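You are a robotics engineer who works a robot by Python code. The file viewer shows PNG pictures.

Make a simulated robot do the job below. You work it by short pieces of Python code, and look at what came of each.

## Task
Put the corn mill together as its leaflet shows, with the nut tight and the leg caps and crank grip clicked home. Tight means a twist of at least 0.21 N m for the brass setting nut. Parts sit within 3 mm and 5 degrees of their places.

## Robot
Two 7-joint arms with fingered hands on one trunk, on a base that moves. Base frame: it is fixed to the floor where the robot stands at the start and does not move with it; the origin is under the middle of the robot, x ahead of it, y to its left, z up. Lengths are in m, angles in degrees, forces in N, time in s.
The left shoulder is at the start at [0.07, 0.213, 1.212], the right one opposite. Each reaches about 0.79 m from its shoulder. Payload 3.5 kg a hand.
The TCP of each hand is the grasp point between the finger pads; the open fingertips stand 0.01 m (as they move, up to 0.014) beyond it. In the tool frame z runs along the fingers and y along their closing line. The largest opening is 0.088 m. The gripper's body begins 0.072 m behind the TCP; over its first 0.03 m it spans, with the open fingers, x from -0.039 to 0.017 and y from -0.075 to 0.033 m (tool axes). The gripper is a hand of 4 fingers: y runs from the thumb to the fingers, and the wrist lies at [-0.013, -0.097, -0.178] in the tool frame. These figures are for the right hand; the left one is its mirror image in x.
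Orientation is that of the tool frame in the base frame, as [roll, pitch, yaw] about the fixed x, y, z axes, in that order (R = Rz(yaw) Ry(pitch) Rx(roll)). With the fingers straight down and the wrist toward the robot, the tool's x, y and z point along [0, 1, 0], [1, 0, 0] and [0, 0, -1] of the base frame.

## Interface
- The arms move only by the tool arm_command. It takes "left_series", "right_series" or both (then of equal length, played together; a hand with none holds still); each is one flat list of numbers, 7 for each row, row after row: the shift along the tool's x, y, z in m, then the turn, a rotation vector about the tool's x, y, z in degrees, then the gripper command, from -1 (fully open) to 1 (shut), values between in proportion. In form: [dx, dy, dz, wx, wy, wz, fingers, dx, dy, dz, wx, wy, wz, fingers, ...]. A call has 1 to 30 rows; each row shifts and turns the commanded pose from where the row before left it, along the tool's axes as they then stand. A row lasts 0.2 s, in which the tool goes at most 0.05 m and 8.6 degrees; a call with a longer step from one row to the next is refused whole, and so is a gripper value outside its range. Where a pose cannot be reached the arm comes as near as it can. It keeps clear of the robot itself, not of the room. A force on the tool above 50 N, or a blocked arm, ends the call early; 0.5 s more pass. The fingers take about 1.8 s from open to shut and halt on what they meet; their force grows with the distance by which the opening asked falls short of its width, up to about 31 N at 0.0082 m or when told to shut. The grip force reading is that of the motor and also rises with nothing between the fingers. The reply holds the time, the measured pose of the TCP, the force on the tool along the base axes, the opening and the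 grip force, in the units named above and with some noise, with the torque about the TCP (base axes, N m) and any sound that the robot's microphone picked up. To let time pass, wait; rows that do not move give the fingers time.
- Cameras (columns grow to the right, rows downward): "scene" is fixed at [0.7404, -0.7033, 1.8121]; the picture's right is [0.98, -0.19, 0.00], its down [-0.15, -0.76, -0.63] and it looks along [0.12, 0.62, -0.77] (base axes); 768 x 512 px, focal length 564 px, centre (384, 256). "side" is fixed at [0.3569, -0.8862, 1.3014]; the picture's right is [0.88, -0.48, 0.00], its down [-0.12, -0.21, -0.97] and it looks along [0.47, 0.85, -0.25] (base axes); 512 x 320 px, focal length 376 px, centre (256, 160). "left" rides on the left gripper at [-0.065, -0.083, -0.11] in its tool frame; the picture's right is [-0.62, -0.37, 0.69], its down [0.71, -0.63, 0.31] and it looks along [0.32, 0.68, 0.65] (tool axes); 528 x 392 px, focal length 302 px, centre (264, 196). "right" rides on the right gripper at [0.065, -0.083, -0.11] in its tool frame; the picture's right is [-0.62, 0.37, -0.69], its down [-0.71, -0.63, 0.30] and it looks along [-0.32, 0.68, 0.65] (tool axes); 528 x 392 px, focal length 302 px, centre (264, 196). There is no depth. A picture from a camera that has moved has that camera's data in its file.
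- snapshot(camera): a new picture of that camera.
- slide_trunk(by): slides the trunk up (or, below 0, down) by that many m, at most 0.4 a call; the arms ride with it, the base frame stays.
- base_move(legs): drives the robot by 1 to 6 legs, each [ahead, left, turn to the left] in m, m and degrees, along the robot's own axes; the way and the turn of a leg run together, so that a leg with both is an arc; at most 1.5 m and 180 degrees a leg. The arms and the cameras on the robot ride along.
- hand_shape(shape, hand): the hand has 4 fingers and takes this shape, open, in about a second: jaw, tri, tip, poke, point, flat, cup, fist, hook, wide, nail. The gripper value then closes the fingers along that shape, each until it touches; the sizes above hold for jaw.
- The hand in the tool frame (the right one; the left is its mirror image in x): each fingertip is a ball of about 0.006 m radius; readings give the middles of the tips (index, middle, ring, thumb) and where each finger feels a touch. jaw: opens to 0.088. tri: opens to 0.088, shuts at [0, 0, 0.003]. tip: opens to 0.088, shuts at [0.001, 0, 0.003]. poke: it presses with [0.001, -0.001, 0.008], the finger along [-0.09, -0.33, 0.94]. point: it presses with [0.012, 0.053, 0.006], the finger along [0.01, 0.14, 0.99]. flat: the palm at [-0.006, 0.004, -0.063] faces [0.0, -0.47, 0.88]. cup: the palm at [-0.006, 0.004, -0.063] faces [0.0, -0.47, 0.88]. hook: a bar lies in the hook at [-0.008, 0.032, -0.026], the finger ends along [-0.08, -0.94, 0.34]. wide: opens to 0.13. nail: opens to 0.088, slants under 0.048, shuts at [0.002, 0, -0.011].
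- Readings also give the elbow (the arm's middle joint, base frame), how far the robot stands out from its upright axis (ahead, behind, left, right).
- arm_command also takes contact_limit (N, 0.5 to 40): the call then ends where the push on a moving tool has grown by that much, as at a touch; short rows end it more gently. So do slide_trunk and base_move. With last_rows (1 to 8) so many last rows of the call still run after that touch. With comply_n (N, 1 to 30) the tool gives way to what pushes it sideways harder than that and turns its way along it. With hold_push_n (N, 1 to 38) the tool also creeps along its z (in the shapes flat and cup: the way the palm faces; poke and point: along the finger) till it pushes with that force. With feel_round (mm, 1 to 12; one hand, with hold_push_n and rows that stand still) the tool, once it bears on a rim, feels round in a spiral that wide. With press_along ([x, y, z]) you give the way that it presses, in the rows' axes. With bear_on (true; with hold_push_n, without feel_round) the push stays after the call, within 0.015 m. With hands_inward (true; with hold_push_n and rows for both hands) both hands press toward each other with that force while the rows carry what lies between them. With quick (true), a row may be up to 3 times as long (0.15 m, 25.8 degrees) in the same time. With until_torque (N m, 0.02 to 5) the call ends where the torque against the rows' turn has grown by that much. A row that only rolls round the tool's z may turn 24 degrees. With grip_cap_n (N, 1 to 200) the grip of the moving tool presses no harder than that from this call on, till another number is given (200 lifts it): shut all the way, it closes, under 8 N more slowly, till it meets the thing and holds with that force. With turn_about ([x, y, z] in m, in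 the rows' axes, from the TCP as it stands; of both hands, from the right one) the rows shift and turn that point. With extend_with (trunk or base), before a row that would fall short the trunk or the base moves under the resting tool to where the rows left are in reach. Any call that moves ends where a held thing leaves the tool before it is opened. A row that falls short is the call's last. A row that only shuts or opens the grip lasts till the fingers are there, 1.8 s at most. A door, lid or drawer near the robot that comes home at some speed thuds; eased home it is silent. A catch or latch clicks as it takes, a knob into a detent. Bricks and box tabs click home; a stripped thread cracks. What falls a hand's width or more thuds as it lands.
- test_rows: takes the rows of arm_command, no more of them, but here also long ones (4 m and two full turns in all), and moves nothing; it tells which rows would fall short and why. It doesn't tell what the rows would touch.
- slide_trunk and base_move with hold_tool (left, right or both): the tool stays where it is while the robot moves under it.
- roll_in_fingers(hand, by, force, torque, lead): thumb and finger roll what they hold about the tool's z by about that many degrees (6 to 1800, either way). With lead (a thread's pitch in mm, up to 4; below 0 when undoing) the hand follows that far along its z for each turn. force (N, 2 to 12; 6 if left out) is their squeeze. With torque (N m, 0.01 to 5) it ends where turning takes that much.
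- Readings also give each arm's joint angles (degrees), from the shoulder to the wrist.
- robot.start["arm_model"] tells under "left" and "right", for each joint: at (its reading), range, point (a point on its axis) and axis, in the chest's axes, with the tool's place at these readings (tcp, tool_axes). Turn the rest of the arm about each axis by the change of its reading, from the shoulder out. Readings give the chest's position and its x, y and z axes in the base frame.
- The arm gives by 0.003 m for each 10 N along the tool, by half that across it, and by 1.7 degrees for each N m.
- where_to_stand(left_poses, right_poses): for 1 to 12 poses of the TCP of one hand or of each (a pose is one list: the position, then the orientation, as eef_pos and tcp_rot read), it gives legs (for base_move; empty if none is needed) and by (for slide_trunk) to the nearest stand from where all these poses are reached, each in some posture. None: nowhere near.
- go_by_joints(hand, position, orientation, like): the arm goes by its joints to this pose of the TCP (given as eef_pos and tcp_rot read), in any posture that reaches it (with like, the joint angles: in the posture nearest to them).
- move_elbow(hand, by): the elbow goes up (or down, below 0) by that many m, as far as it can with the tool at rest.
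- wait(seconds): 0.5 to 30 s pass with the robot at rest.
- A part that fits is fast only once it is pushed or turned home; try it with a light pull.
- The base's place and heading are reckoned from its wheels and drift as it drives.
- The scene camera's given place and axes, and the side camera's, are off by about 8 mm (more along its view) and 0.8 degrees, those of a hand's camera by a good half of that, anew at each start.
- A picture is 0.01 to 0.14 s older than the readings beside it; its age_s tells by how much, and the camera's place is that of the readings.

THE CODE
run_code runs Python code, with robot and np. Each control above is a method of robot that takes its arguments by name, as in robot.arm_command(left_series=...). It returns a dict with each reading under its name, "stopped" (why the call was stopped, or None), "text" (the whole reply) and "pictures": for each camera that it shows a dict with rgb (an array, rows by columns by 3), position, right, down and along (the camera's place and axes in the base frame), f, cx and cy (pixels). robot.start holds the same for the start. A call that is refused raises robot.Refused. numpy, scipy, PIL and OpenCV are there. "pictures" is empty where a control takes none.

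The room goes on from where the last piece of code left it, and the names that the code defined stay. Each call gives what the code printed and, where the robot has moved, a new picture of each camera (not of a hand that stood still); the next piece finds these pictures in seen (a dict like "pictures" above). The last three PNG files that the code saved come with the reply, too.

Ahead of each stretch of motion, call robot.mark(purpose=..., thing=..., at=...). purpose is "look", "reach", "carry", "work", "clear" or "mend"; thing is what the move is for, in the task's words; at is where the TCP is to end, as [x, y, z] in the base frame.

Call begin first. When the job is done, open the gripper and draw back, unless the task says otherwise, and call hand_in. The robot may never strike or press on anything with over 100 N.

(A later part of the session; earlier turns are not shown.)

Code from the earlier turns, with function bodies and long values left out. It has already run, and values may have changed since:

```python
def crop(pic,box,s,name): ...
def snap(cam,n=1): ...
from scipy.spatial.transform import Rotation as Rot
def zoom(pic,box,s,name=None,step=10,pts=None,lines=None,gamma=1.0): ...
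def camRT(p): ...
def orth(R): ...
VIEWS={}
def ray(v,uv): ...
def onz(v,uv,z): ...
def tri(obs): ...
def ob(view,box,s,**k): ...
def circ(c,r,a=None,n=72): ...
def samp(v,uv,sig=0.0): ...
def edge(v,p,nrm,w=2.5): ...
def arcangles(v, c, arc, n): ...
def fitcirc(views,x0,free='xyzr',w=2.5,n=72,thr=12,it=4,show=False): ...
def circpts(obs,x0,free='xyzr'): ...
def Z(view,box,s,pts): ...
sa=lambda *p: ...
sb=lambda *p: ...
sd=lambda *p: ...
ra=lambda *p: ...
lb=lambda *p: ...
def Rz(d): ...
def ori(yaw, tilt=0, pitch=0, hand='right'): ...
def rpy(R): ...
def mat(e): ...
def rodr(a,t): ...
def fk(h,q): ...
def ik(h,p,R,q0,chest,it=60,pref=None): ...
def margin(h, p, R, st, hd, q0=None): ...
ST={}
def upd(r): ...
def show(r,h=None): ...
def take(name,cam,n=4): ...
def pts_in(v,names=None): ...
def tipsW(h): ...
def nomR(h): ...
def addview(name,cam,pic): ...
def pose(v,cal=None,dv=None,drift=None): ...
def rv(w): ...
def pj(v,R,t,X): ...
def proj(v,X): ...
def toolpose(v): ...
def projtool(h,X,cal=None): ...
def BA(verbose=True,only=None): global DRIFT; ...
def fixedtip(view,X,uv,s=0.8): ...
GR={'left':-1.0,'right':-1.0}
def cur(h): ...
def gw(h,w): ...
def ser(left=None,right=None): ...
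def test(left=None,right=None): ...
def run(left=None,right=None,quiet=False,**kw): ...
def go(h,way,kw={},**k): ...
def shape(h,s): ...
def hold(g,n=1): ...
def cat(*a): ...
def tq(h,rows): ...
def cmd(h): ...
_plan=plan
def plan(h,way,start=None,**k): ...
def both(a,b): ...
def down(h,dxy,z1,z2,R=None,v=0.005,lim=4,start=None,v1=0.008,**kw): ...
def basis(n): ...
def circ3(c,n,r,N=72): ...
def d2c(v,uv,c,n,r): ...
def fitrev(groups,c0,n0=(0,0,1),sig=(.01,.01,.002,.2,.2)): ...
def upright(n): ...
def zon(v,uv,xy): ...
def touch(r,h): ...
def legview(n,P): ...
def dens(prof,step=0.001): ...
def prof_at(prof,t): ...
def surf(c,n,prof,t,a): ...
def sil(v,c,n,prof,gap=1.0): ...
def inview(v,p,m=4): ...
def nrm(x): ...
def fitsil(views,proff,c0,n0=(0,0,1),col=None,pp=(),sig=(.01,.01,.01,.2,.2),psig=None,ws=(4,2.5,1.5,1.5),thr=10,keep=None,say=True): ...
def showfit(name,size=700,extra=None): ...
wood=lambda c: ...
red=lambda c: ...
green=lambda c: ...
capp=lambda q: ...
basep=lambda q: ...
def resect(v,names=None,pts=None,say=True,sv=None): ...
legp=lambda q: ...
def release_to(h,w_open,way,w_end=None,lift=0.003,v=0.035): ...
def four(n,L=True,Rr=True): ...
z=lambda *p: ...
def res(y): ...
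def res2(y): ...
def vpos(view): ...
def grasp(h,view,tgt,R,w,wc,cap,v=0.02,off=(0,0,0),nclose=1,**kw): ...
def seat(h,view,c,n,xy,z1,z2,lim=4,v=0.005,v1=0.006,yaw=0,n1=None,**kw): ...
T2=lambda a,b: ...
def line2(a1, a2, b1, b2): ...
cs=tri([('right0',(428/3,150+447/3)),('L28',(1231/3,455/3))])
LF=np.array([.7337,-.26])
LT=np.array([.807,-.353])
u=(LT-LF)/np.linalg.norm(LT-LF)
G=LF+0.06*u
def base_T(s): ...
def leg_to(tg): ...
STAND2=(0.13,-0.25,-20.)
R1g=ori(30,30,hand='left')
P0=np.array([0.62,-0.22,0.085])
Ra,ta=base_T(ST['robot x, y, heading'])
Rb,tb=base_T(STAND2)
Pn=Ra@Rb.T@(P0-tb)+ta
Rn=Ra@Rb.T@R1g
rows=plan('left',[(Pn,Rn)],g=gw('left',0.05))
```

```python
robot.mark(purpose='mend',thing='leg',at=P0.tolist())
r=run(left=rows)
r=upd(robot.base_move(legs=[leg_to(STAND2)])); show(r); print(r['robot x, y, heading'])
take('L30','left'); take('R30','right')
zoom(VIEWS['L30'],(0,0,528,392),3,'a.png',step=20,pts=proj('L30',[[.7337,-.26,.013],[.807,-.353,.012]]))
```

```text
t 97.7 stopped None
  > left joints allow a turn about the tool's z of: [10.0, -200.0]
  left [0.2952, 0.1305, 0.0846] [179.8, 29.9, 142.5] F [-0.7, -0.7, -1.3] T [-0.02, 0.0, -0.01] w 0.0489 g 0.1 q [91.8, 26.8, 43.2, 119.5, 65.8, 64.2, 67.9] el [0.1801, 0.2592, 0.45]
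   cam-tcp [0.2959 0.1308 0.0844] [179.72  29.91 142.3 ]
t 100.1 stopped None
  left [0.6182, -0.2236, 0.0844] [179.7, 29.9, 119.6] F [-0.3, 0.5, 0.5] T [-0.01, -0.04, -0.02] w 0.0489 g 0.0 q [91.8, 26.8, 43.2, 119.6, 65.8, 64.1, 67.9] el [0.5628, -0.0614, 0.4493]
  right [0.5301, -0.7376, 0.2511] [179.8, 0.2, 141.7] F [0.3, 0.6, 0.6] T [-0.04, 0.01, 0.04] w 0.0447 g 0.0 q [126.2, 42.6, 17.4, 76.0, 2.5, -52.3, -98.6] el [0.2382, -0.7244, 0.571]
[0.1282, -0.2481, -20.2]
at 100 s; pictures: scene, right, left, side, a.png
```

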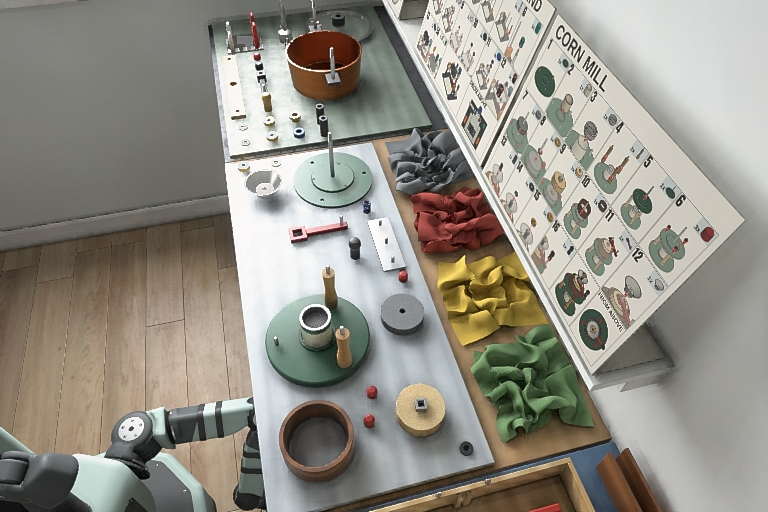

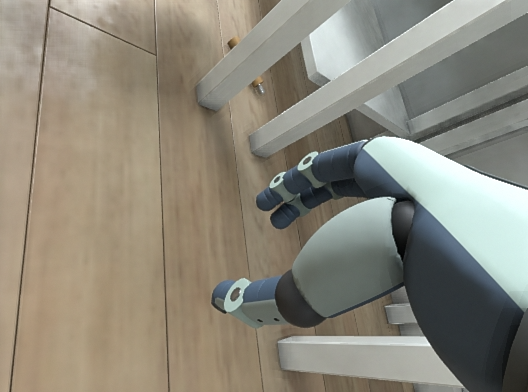

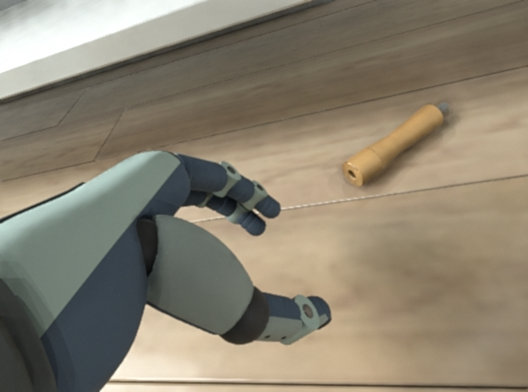

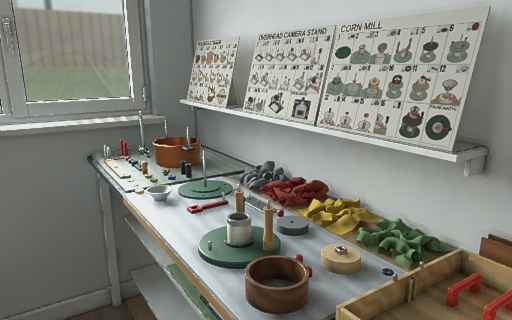

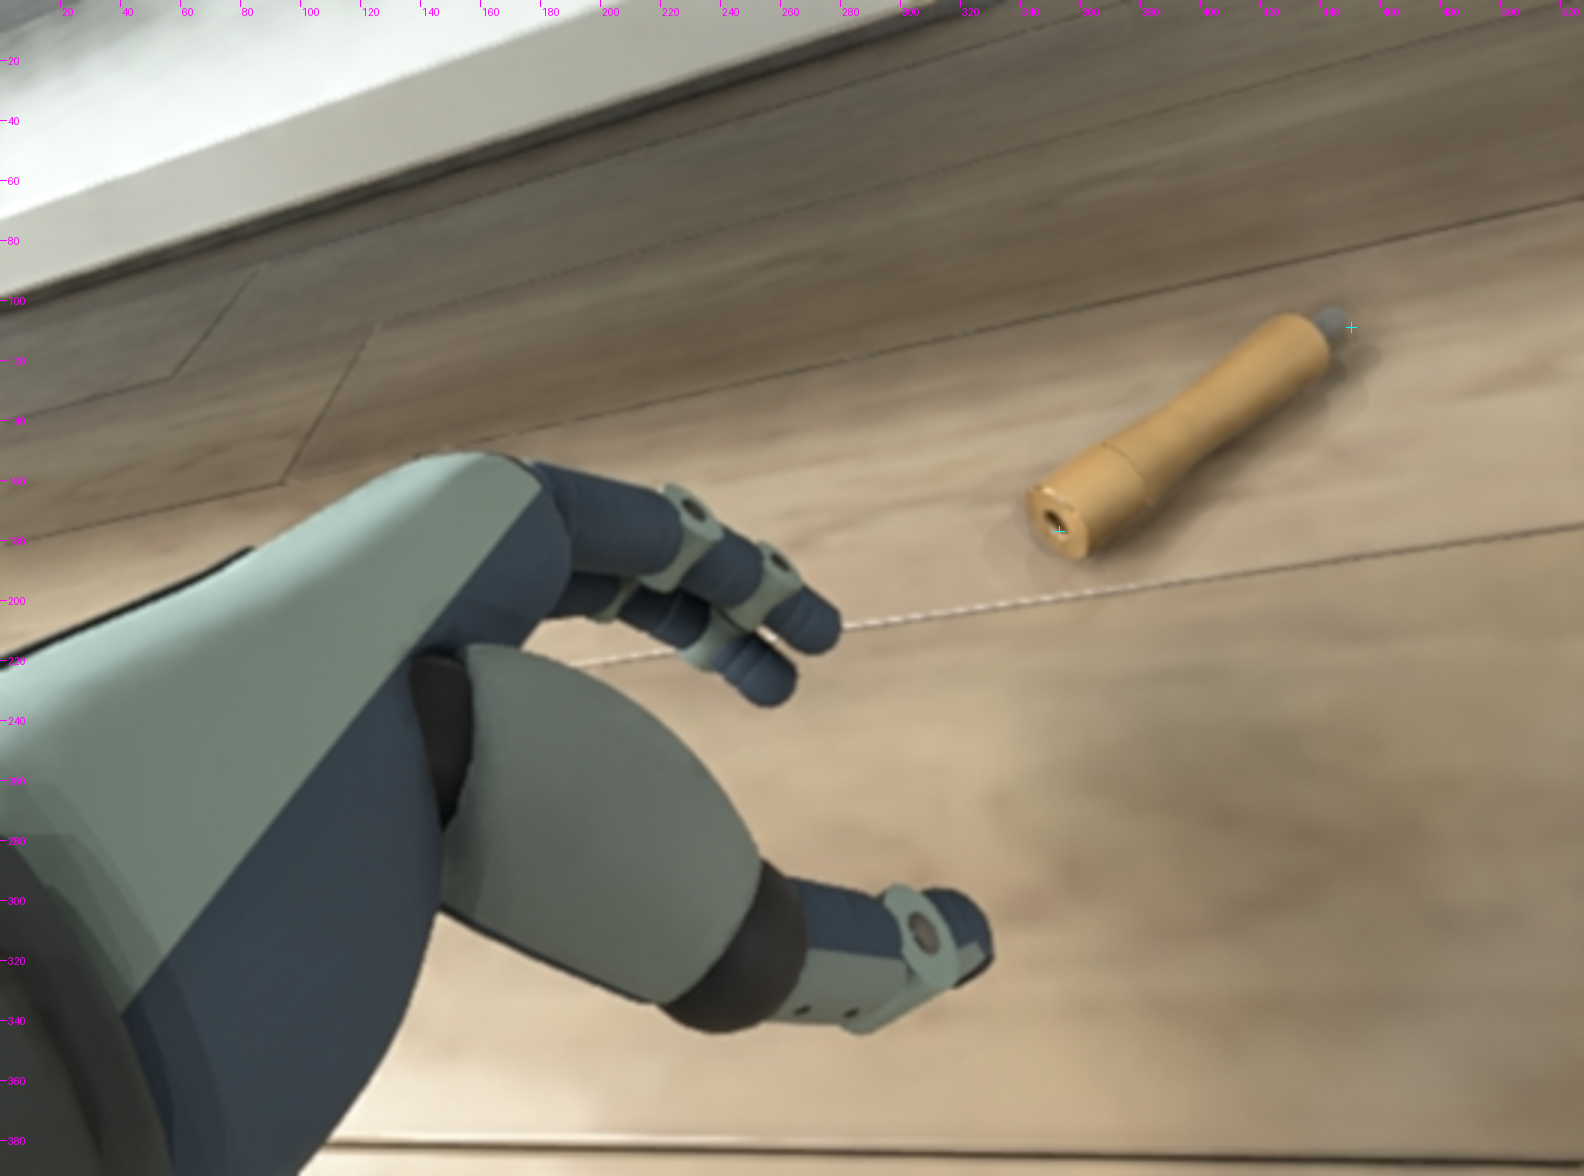

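```python
LF=onz('L30',(1057/3,522/3),.0125); LT=onz('L30',(1335/3,320/3),.012); u=(LT-LF)/np.linalg.norm(LT-LF); print(LF,LT,np.linalg.norm(LT-LF),np.degrees(np.arctan2(u[1],u[0])))
print('shelf',[onz('L30',np.array(p)/3,.168) for p in((0,220),(675,0))],[onz('L30',np.array(p)/3,.15) for p in((0,297),(935,0))])
print('table leg',onz('R30',(218,111),0),onz('R30',(196,99),0))
def boxd(P,lo,hi,yaw=4.2,c=(0.757,-0.3,0)):
    Q=(P-np.array(c))@Rz(yaw)+np.array(c); return np.linalg.norm(np.maximum(np.maximum(np.array(lo)-Q,Q-np.array(hi)),0),axis=-1)
def handspheres(h,p,R):
    s=1 if h=='right' else -1
    S=[((s*.069,-.091,-.118),.03),((s*.03,-.07,-.12),.02),((-s*.0125,-.064,-.134),.045),((-s*.013,-.097,-.178),.055),((-s*.01,-.02,-.085),.035),((-s*.01,.02,-.055),.03)]
    return np.array([p+R@np.array(a) for a,r in S]),np.array([r for a,r in S])
def clear(p,R):
    P,r=handspheres('left',np.array(p),R)
    return np.round(boxd(P,(.755,-.43,.148),(1.2,1,.17))-r,3),np.round(boxd(P,(.645,-.44,0),(.686,-.397,.85))-r,3)
G1=LF+0.036*u; G1[2]=0.0135; R1g=ori(34,30,hand='left')
way=[(G1+[-0.03,0.022,0.035],R1g),(G1+[0,0,0.022],R1g)]
for p,R in way+[(G1,R1g)]: print(p,clear(p,R))
rows=plan('left',way,v=0.025); test(left=rows)
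pc,Rc=cmd('left'); test(left=_plan('left',way+[(G1,R1g)],start=(pc,Rc)))
st=np.array(ST['chest position']); hd=ST['robot x, y, heading'][2]
q,e,_=ik('left',Rz(-hd)@(G1-st),Rz(-hd)@R1g,ST['left_joint angles'],np.zeros(3)); print(q,e,fk('left',q)[2][3:6]@Rz(hd).T+st)
```

```text
[ 0.7382 -0.2595  0.0125] [ 0.8124 -0.3495  0.012 ] 0.11667930597502532 -50.5230519413979
shelf [array([ 0.7424, -0.007 ,  0.168 ]), array([ 0.7442, -0.1995,  0.168 ])] [array([0.7429, 0.0178, 0.15  ]), array([ 0.7596, -0.2475,  0.15  ])]
table leg [ 0.7006 -0.4373  0.    ] [ 0.6559 -0.4328  0.    ]
[ 0.7311 -0.2652  0.0485] (array([0.071, 0.079, 0.071, 0.102, 0.036, 0.031]), array([0.058, 0.108, 0.124, 0.123, 0.133, 0.151]))
[ 0.7611 -0.2872  0.0355] (array([0.042, 0.051, 0.042, 0.073, 0.022, 0.04 ]), array([0.034, 0.084, 0.1  , 0.094, 0.113, 0.139]))
[ 0.7611 -0.2872  0.0135] (array([0.042, 0.052, 0.046, 0.072, 0.04 , 0.062]), array([0.034, 0.084, 0.1  , 0.094, 0.113, 0.139]))
TEST every row is in reach
left fingertips at the last pose, as now bent (base frame): [[0.791, -0.277, 0.037], [0.784, -0.267, 0.029], [0.732, -0.256, 0.066], [0.736, -0.306, 0.033]]
TEST every row is in reach
left fingertips at the last pose, as now bent (base frame): [[0.791, -0.276, 0.015], [0.784, -0.267, 0.007], [0.732, -0.256, 0.044], [0.736, -0.306, 0.011]]
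[82.756  13.6518 38.9429 71.6013 33.412  38.3164 38.4586] 0.0001595750366678217 [[ 0.5513 -0.1249  0.4035]
 [ 0.6147 -0.2546  0.2328]
 [ 0.6248 -0.2587  0.1613]]
at 100 s; pictures: scene, side
```

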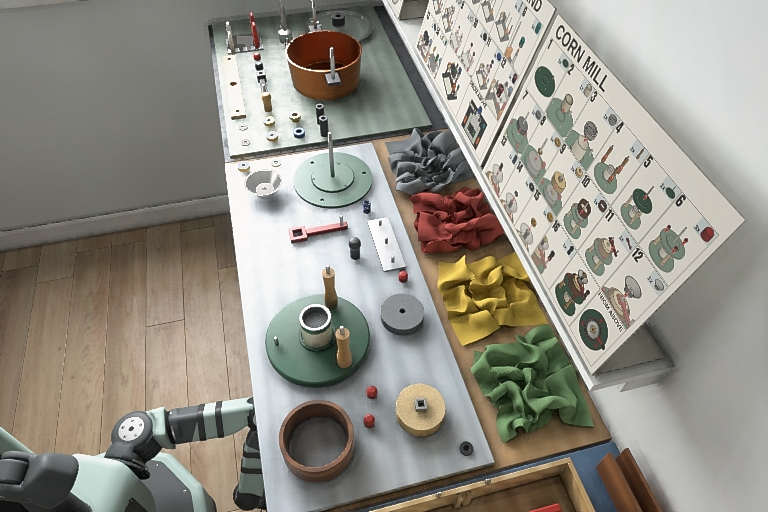

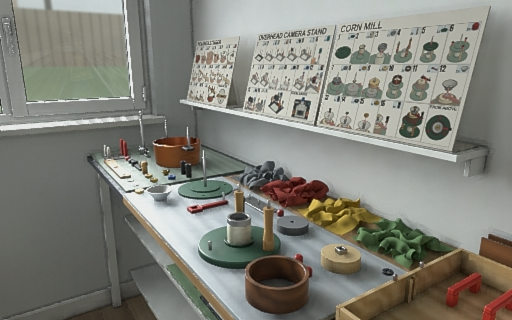

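```python
G1=LF+0.043*u; G1[2]=0.0135; R1g=ori(36,30,hand='left')
way=[(G1+[-0.035,0.03,0.035],R1g),(G1+[0,0,0.022],R1g)]
robot.mark(purpose='mend',thing='leg',at=G1.tolist())
r=run(left=plan('left',way,v=0.025))
take('L31','left')
zoom(VIEWS['L31'],(200,120,480,340),5,'a.png',pts=proj('L31',[LF,LT]))
```

```text
t 102.3 stopped None
  > left joints allow a turn about the tool's z of: [160.0, -60.0]
  left [0.7627, -0.2919, 0.0359] [-179.8, 29.8, 125.9] F [-0.5, 1.0, -0.2] T [-0.02, -0.01, -0.02] w 0.0489 g 0.0 q [86.1, 13.6, 41.0, 74.3, 39.4, 37.9, 42.2] el [0.5515, -0.1257, 0.4221]
   cam-tcp [ 0.7637 -0.2919  0.0352] [-179.72   29.72  125.87]
at 102 s; pictures: scene, left, side, a.png
```

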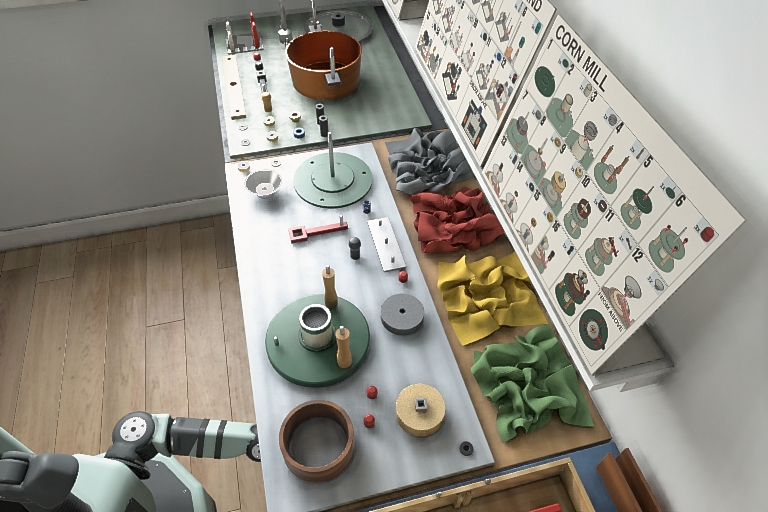

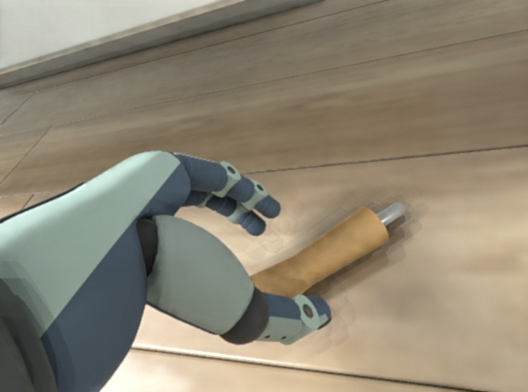

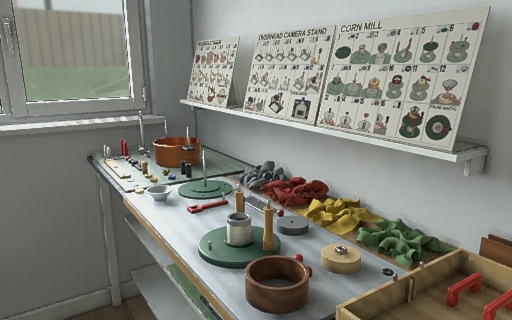

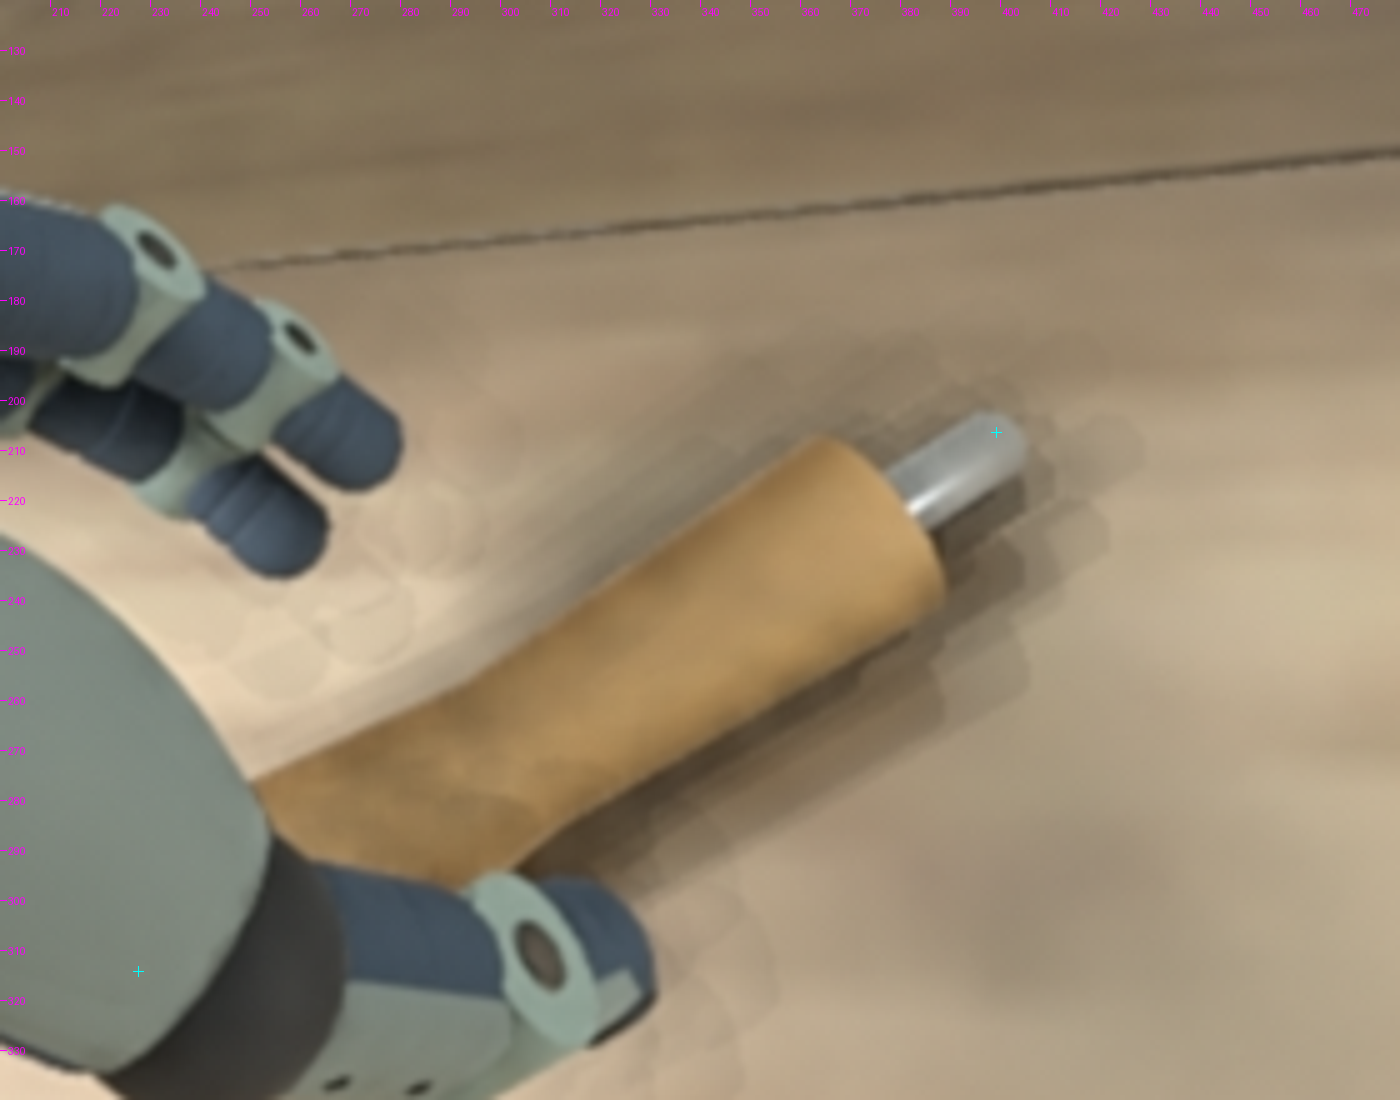

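```python
r=grasp('left','L31',G1+[0,0,.0007],R1g,0.040,0.0,7,v=0.008)
take('L32','left')
zoom(VIEWS['L32'],(200,120,480,340),4,'a.png',pts=proj('L32',[LF,LT]))
```

```text
t 105.3 stopped None
  > left joints allow a turn about the tool's z of: [140.0, -50.0]
  left [0.7675, -0.2954, 0.014] [-180.0, 29.8, 125.9] F [0.4, -0.3, 1.6] T [-0.01, 0.02, 0.02] w 0.015 g 6.8 q [82.4, 11.6, 40.0, 68.6, 36.5, 36.8, 40.8] el [0.5506, -0.1363, 0.3994]
   cam-tcp [ 0.7678 -0.2934  0.0138] [-179.87   29.68  125.9 ]
[[-0.0063, 0.0118, 0.0038], [0.0075, 0.0121, 0.0034], [0.0208, -0.0057, -0.0472], [0.0, -0.0168, 0.0031]] ['left_touch: [[-0.0073, 0.008, 0.0046], [0.0089, 0.0086, 0.0059], -, [0.001, -0.0119, 0.0011]]']
at 105 s; pictures: scene, left, side, a.png
```

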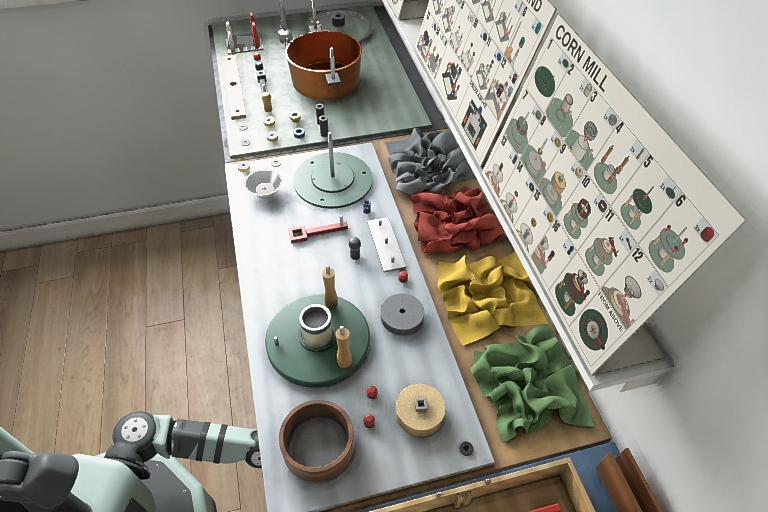

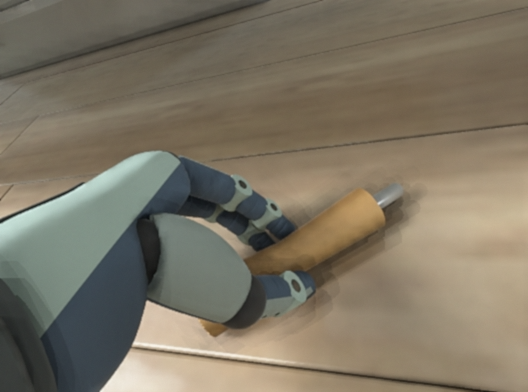

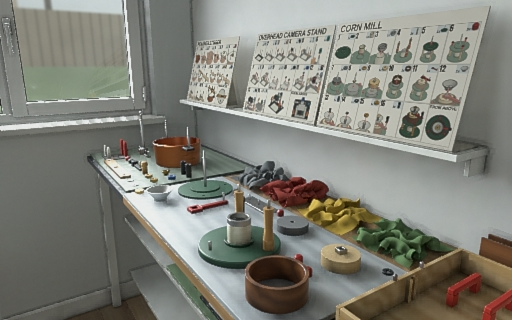

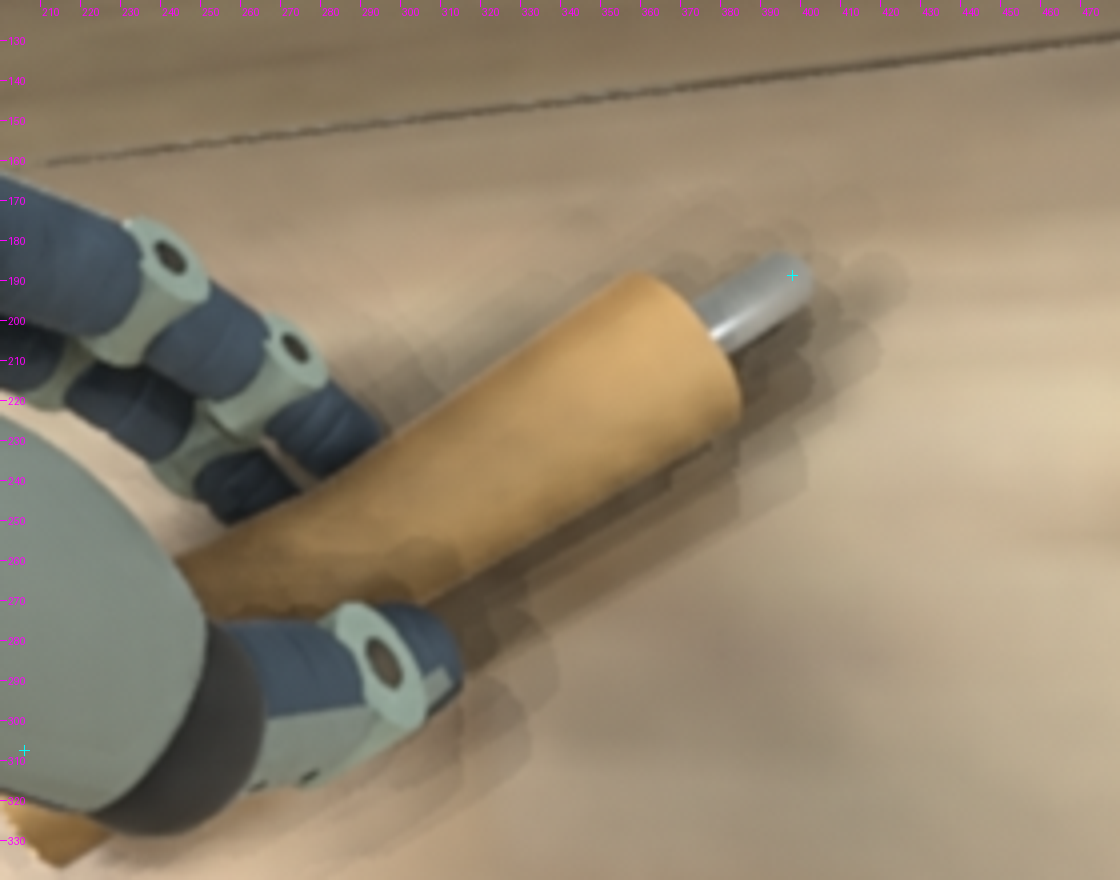

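```python
pc,Rc=cmd('left'); R2=ori(0,30,hand='left'); G2=np.array([0.615,-0.175,pc[2]])
robot.mark(purpose='mend',thing='leg',at=G2.tolist())
rows=_plan('left',[(pc+[-0.015,0.015,0.012],None),(G2+[0.015,-0.012,0.012],R2),(G2+[0,0,0.0008],R2)],start=(pc,Rc),v=0.022)
test(left=rows); r=run(left=rows); touch(r,'left')
take('L33','left')
zoom(VIEWS['L33'],(200,120,480,340),4,'a.png')
```

```text
TEST every row is in reach
left fingertips at the last pose, as now bent (base frame): [[0.627, -0.183, 0.015], [0.627, -0.17, 0.009], [0.609, -0.133, 0.046], [0.598, -0.176, 0.013]]
t 108.1 stopped None
  > left joints allow a turn about the tool's z of: [170.0, -250.0]
  left [0.6142, -0.1767, 0.0157] [-179.9, 29.9, 90.4] F [-0.2, -0.2, -0.7] T [-0.02, -0.02, 0.0] w 0.015 g 5.9 q [90.4, 19.0, -11.5, 106.2, -51.2, 48.9, -14.1] el [0.5625, -0.0759, 0.4353]
   cam-tcp [ 0.6148 -0.1755  0.0155] [-179.7    29.83   90.43]
[[-0.0071, 0.0109, 0.0028], [0.0084, 0.011, 0.0024], [0.0218, -0.0036, -0.0548], [-0.0003, -0.0155, 0.0013]] ['left_touch: [[-0.0066, 0.0083, 0.0046], [0.0072, 0.0064, 0.0016], -, [0.0009, -0.012, 0.0021]]']
at 108 s; pictures: scene, left, side, a.png
```

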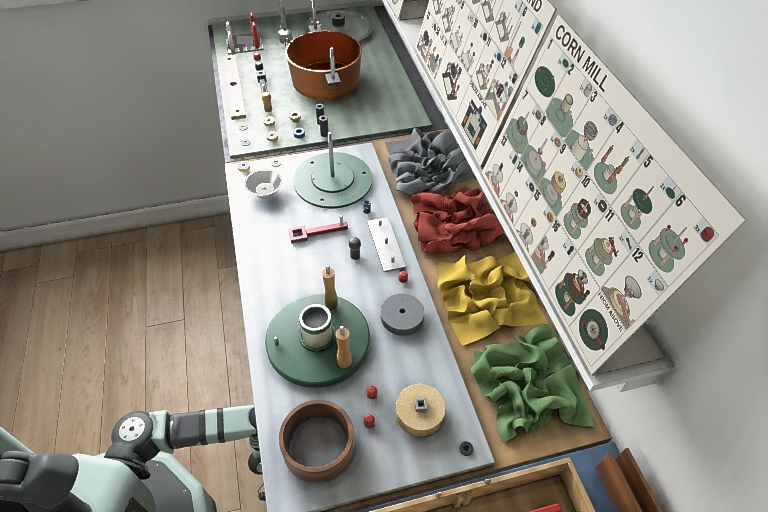

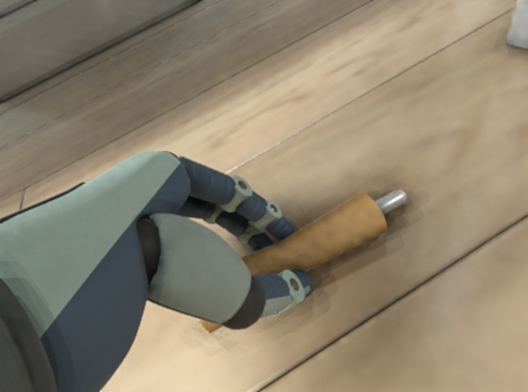

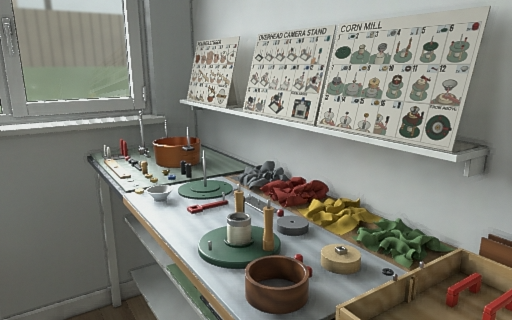

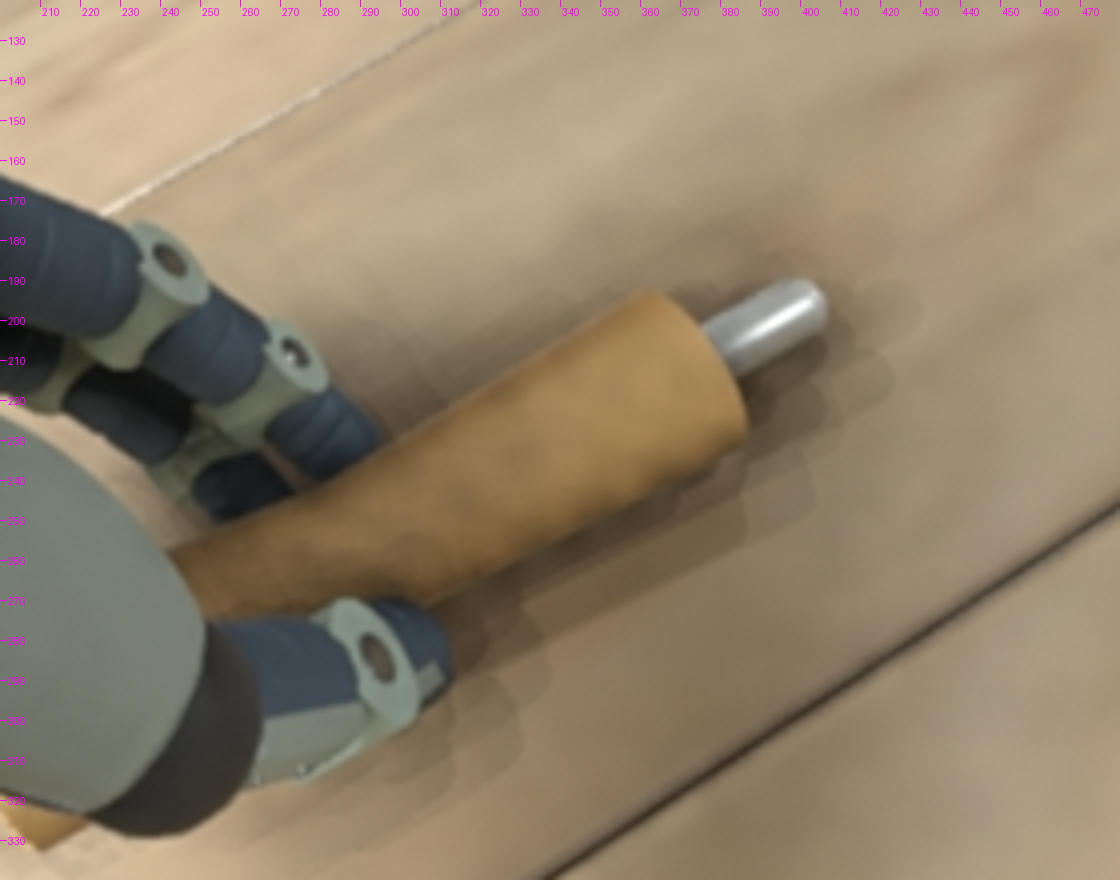

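```python
pc,Rc=cmd('left'); a=pc-[0,0,0.0013]; R3=ori(2,-14,hand='left')
b=np.array([pc[0]+0.0,pc[1]-0.022,0.034])
r0=_plan('left',[(a,Rc)],start=(pc,Rc),n=1,ease=False); GR['left']=gw('left',0.046)
r1=_plan('left',[(a+[0,-0.006,0.012],Rc@Rot.from_euler('y',10,degrees=True).as_matrix()),(b,R3)],start=(a,Rc))
rows=cat(r0,hold(gw('left',0.046)),r1); test(left=rows)
robot.mark(purpose='mend',thing='leg',at=[b[0],b[1],0.014])
r=run(left=rows)
take('L34','left')
zoom(VIEWS['L34'],(180,120,480,392),4,'a.png')
```

```text
TEST every row is in reach
left fingertips at the last pose, as now bent (base frame): [[0.626, -0.203, 0.03], [0.626, -0.188, 0.033], [0.611, -0.19, 0.093], [0.599, -0.197, 0.032]]
t 112.0 stopped None
  > left joints allow a turn about the tool's z of: [250.0, -100.0]
  left [0.6149, -0.1977, 0.0351] [179.8, -14.0, 92.2] F [-0.3, 0.6, 0.3] T [-0.01, -0.03, 0.02] w 0.0464 g 0.1 q [99.1, -2.6, 20.6, 106.1, 53.1, 30.2, 36.7] el [0.5367, -0.1991, 0.4842]
   cam-tcp [ 0.6134 -0.1966  0.0325] [-179.89  -13.95   92.08]
at 112 s; pictures: scene, left, side, a.png
```

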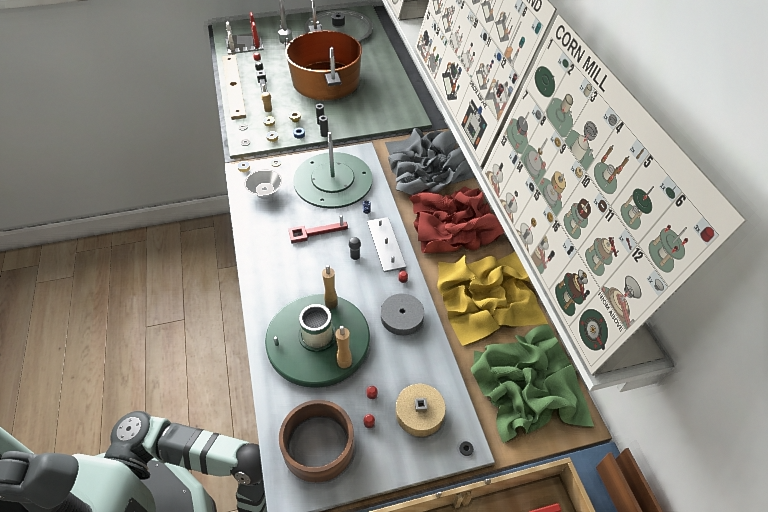

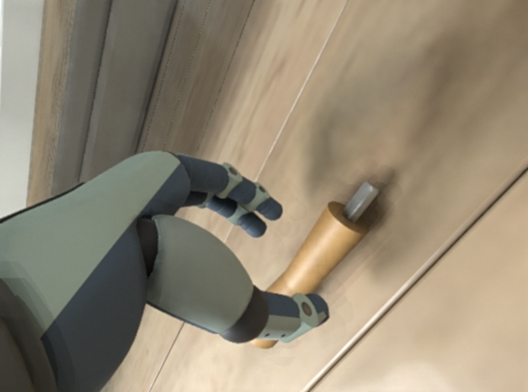

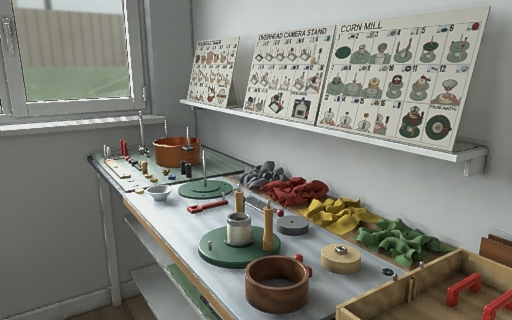

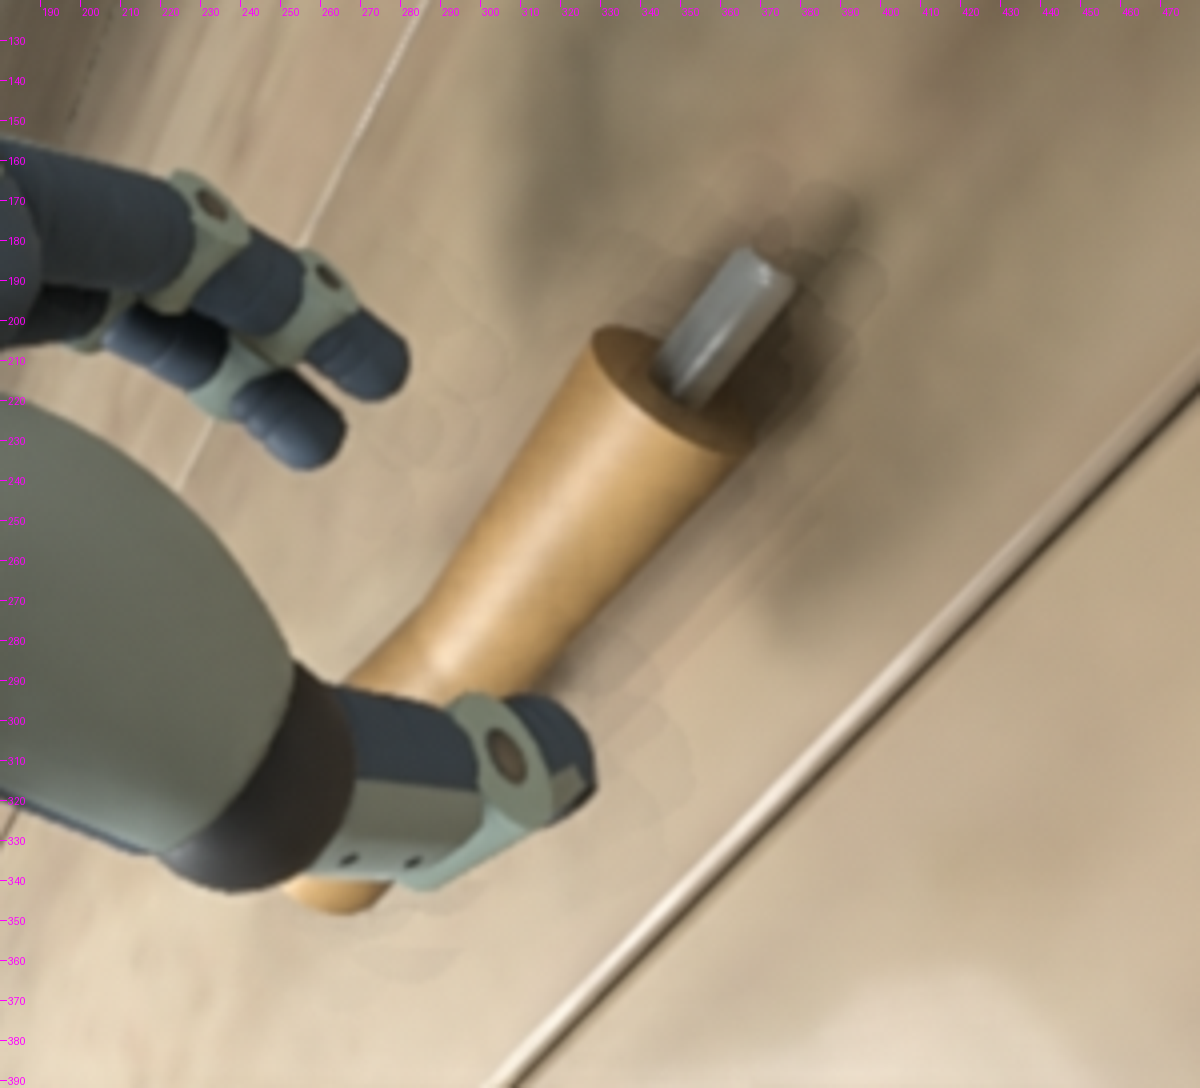

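```python
f=lambda p,z=.0125:onz('L34',(180+p[0]/4,120+p[1]/4),z)
S,T,W=f((676,388),.0122),f((768,268),.0122),f((495,625),.0126); print(S,T,W,np.linalg.norm(S-W),np.linalg.norm(T-S))
u=(T-W)/np.linalg.norm(T-W); ang=np.degrees(np.arctan2(u[1],u[0])); print(ang)
G3=S-0.033*u; G3[2]=0.0150; R3=ori(ang+90,-14,hand='left'); print(G3)
r=grasp('left','L34',G3,R3,0.040,0.0,9,v=0.008,off=(0,-0.0015,0))
take('L35','left')
zoom(VIEWS['L35'],(180,120,480,392),4,'a.png',pts=proj('L35',[S,T,W]))
```

```text
[ 0.6107 -0.2299  0.0122] [ 0.6114 -0.2485  0.0122] [ 0.6088 -0.1858  0.0126] 0.04418530719041945 0.018612988672032125
-87.70335315777513
[ 0.6094 -0.1969  0.015 ]
t 114.7 stopped None
  > left joints allow a turn about the tool's z of: [260.0, -90.0]
  left [0.6123, -0.1977, 0.0149] [179.9, -14.0, 92.1] F [-0.5, 0.0, -0.6] T [0.04, 0.0, 0.04] w 0.0151 g 8.8 q [95.4, -3.4, 19.7, 102.6, 52.4, 30.9, 36.4] el [0.5332, -0.1991, 0.4629]
   cam-tcp [ 0.6129 -0.1985  0.0134] [-179.9   -13.99   92.12]
[[-0.0072, 0.0132, 0.0041], [0.0077, 0.0129, 0.0027], [0.0207, -0.0056, -0.0477], [-0.0003, -0.0155, 0.0029]] ['left_touch: [[-0.0069, 0.0093, 0.0027], [0.0069, 0.0083, 0.0031], -, [-0.0006, -0.0125, 0.0023]]']
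at 115 s; pictures: scene, left, side, a.png
```

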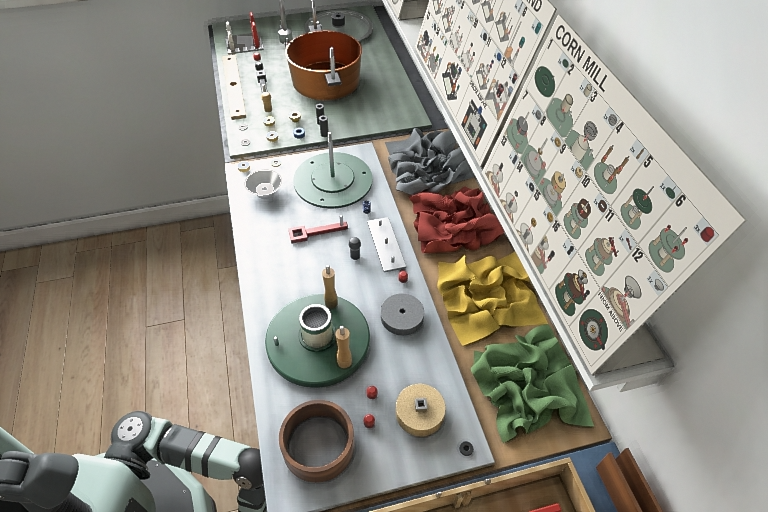

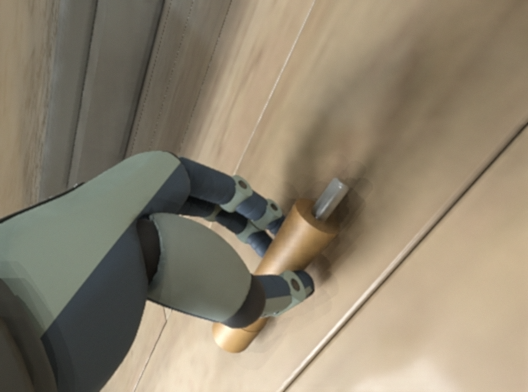

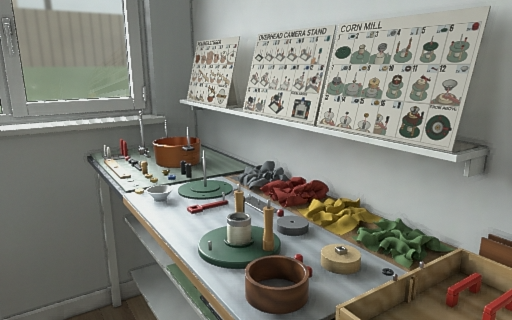

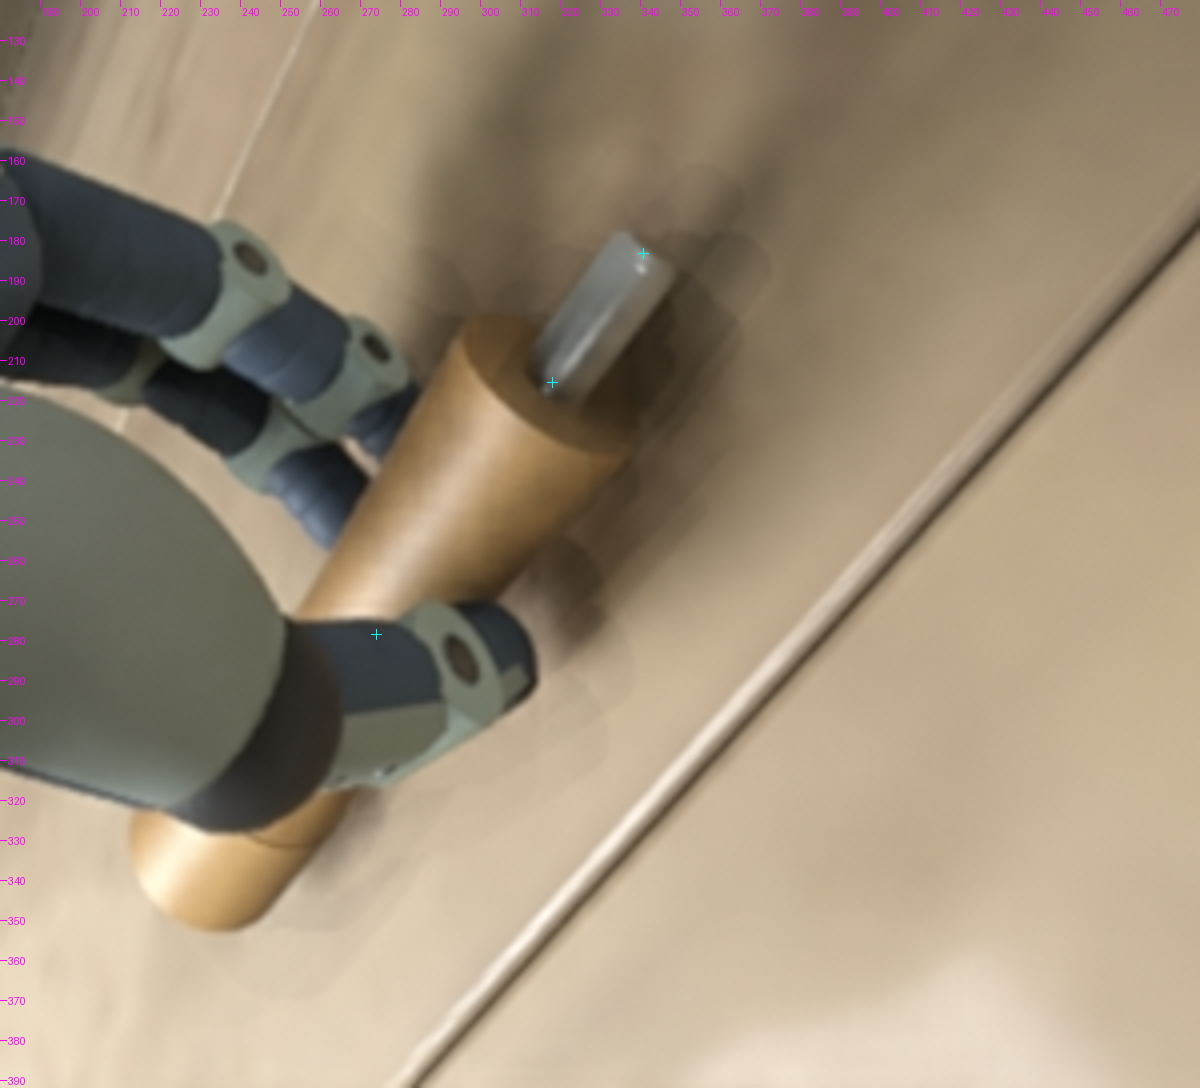

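```python
p35,R35=toolpose('L35'); uT=R35.T@u; ST35=R35.T@(S-p35); print(uT,ST35)
robot.mark(purpose='mend',thing='leg',at=[0.38,0.15,0.85])
pc,Rc=cmd('left')
r=run(left=_plan('left',[(pc+[0,0,0.07],Rc)],start=(pc,Rc),v=0.02)); touch(r,'left')
assert r['stopped'] is None
r=upd(robot.base_move(legs=[leg_to((-0.06,-0.08,3.0))])); print(r['stopped'],r['robot x, y, heading'],r['left_eef_pos'],r['right_eef_pos'],r['stands out']); touch(r,'left')
assert r['stopped'] is None
for by in(0.39,0.39):
    r=upd(robot.slide_trunk(by=by)); print(r['stopped'],r['chest position'],r['left_eef_pos'],r['right_eef_pos']); touch(r,'left')
    assert r['stopped'] is None
def Rup(h):
    up=uT/np.linalg.norm(uT); zt=np.array([0,0,1.]); f=zt-up*(zt@up); f/=np.linalg.norm(f)
    A=np.stack([f,np.cross(up,f),up],1); return Rz(h)@A.T
S3=(0.255,-0.064,3.0)
for h in(-50,-60,-70,-80,-90):
    m,q=margin('left',[.658,-.135,.953],Rup(h),(S3[0],S3[1],1.242),3); print(h,int(m),np.round(q),np.round(fk('left',q)[2][3:6]@Rz(3).T+[S3[0],S3[1],1.242],2).tolist())
```

```text
[-0.9719  0.0027 -0.2355] [-0.0307 -0.0034 -0.0064]
t 116.3 stopped None
  > left joints allow a turn about the tool's z of: [230.0, -200.0]
  left [0.613, -0.197, 0.0853] [179.9, -13.9, 92.1] F [0.2, 0.5, -0.6] T [0.02, 0.02, -0.03] w 0.0142 g 9.0 q [108.4, -1.5, 23.0, 114.6, 54.8, 27.5, 38.1] el [0.5288, -0.1908, 0.5301]
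   cam-tcp [ 0.6135 -0.1966  0.0834] [-179.94  -13.82   92.15]
[[-0.0076, 0.0121, 0.0037], [0.0067, 0.0124, 0.0033], [0.0205, -0.0044, -0.055], [-0.0001, -0.0157, 0.0018]] ['left_touch: [[-0.0073, 0.0077, 0.0023], [0.0068, 0.0081, 0.004], -, [-0.0005, -0.0121, 0.0011]]']
None [-0.0647, -0.085, 2.4] [0.3673, 0.1529, 0.0847] [0.4985, -0.3773, 0.2524] [0.59, 0.265, 0.27, 0.479]
[[-0.0076, 0.0121, 0.0037], [0.0067, 0.0124, 0.0033], [0.0205, -0.0044, -0.055], [-0.0001, -0.0157, 0.0018]] ['left_touch: [[-0.0086, 0.0079, 0.0037], [0.0073, 0.0077, 0.0046], -, [0.0, -0.0122, 0.0018]]']
None [-0.0572, -0.0835, 0.8533] [0.3683, 0.1528, 0.4734] [0.4984, -0.3773, 0.6404]
[[-0.0076, 0.0121, 0.0037], [0.0067, 0.0124, 0.0033], [0.0205, -0.0044, -0.055], [-0.0001, -0.0157, 0.0018]] ['left_touch: [[-0.008, 0.0081, 0.0032], [0.0067, 0.0085, 0.0041], -, [-0.0015, -0.0118, 0.002]]']
None [-0.0567, -0.0834, 1.2412] [0.3676, 0.1523, 0.8636] [0.4993, -0.3788, 1.0299]
[[-0.0076, 0.0121, 0.0037], [0.0067, 0.0124, 0.0033], [0.0205, -0.0044, -0.055], [-0.0018, -0.0165, 0.0024]] ['left_touch: [[-0.0072, 0.0081, 0.0029], [0.0058, 0.0082, 0.0041], -, [-0.0019, -0.0126, 0.0024]]']
-50 9 [ 85. -11.  37. 113.  -1. 105.  42.] [[0.6, 0.1, 1.2], [0.51, -0.03, 1.03], [0.47, -0.06, 0.98]]
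-60 14 [ 85.  -8.  43. 114.  45. 100.  78.] [[0.6, 0.1, 1.2], [0.51, -0.04, 1.05], [0.49, -0.03, 0.98]]
-70 30 [ 30.  26.  85. 114. -51.  31. -77.] [[0.44, 0.26, 1.0], [0.46, 0.04, 0.96], [0.51, -0.0, 0.98]]
-80 31 [ 56.  28.  60. 112. -52.  31. -55.] [[0.52, 0.28, 1.08], [0.5, 0.08, 0.97], [0.53, 0.02, 0.98]]
-90 34 [ 70.  26.  47. 109. -49.  24. -40.] [[0.56, 0.27, 1.13], [0.54, 0.11, 0.98], [0.56, 0.04, 0.98]]
at 129 s; pictures: scene, right, left, side
```

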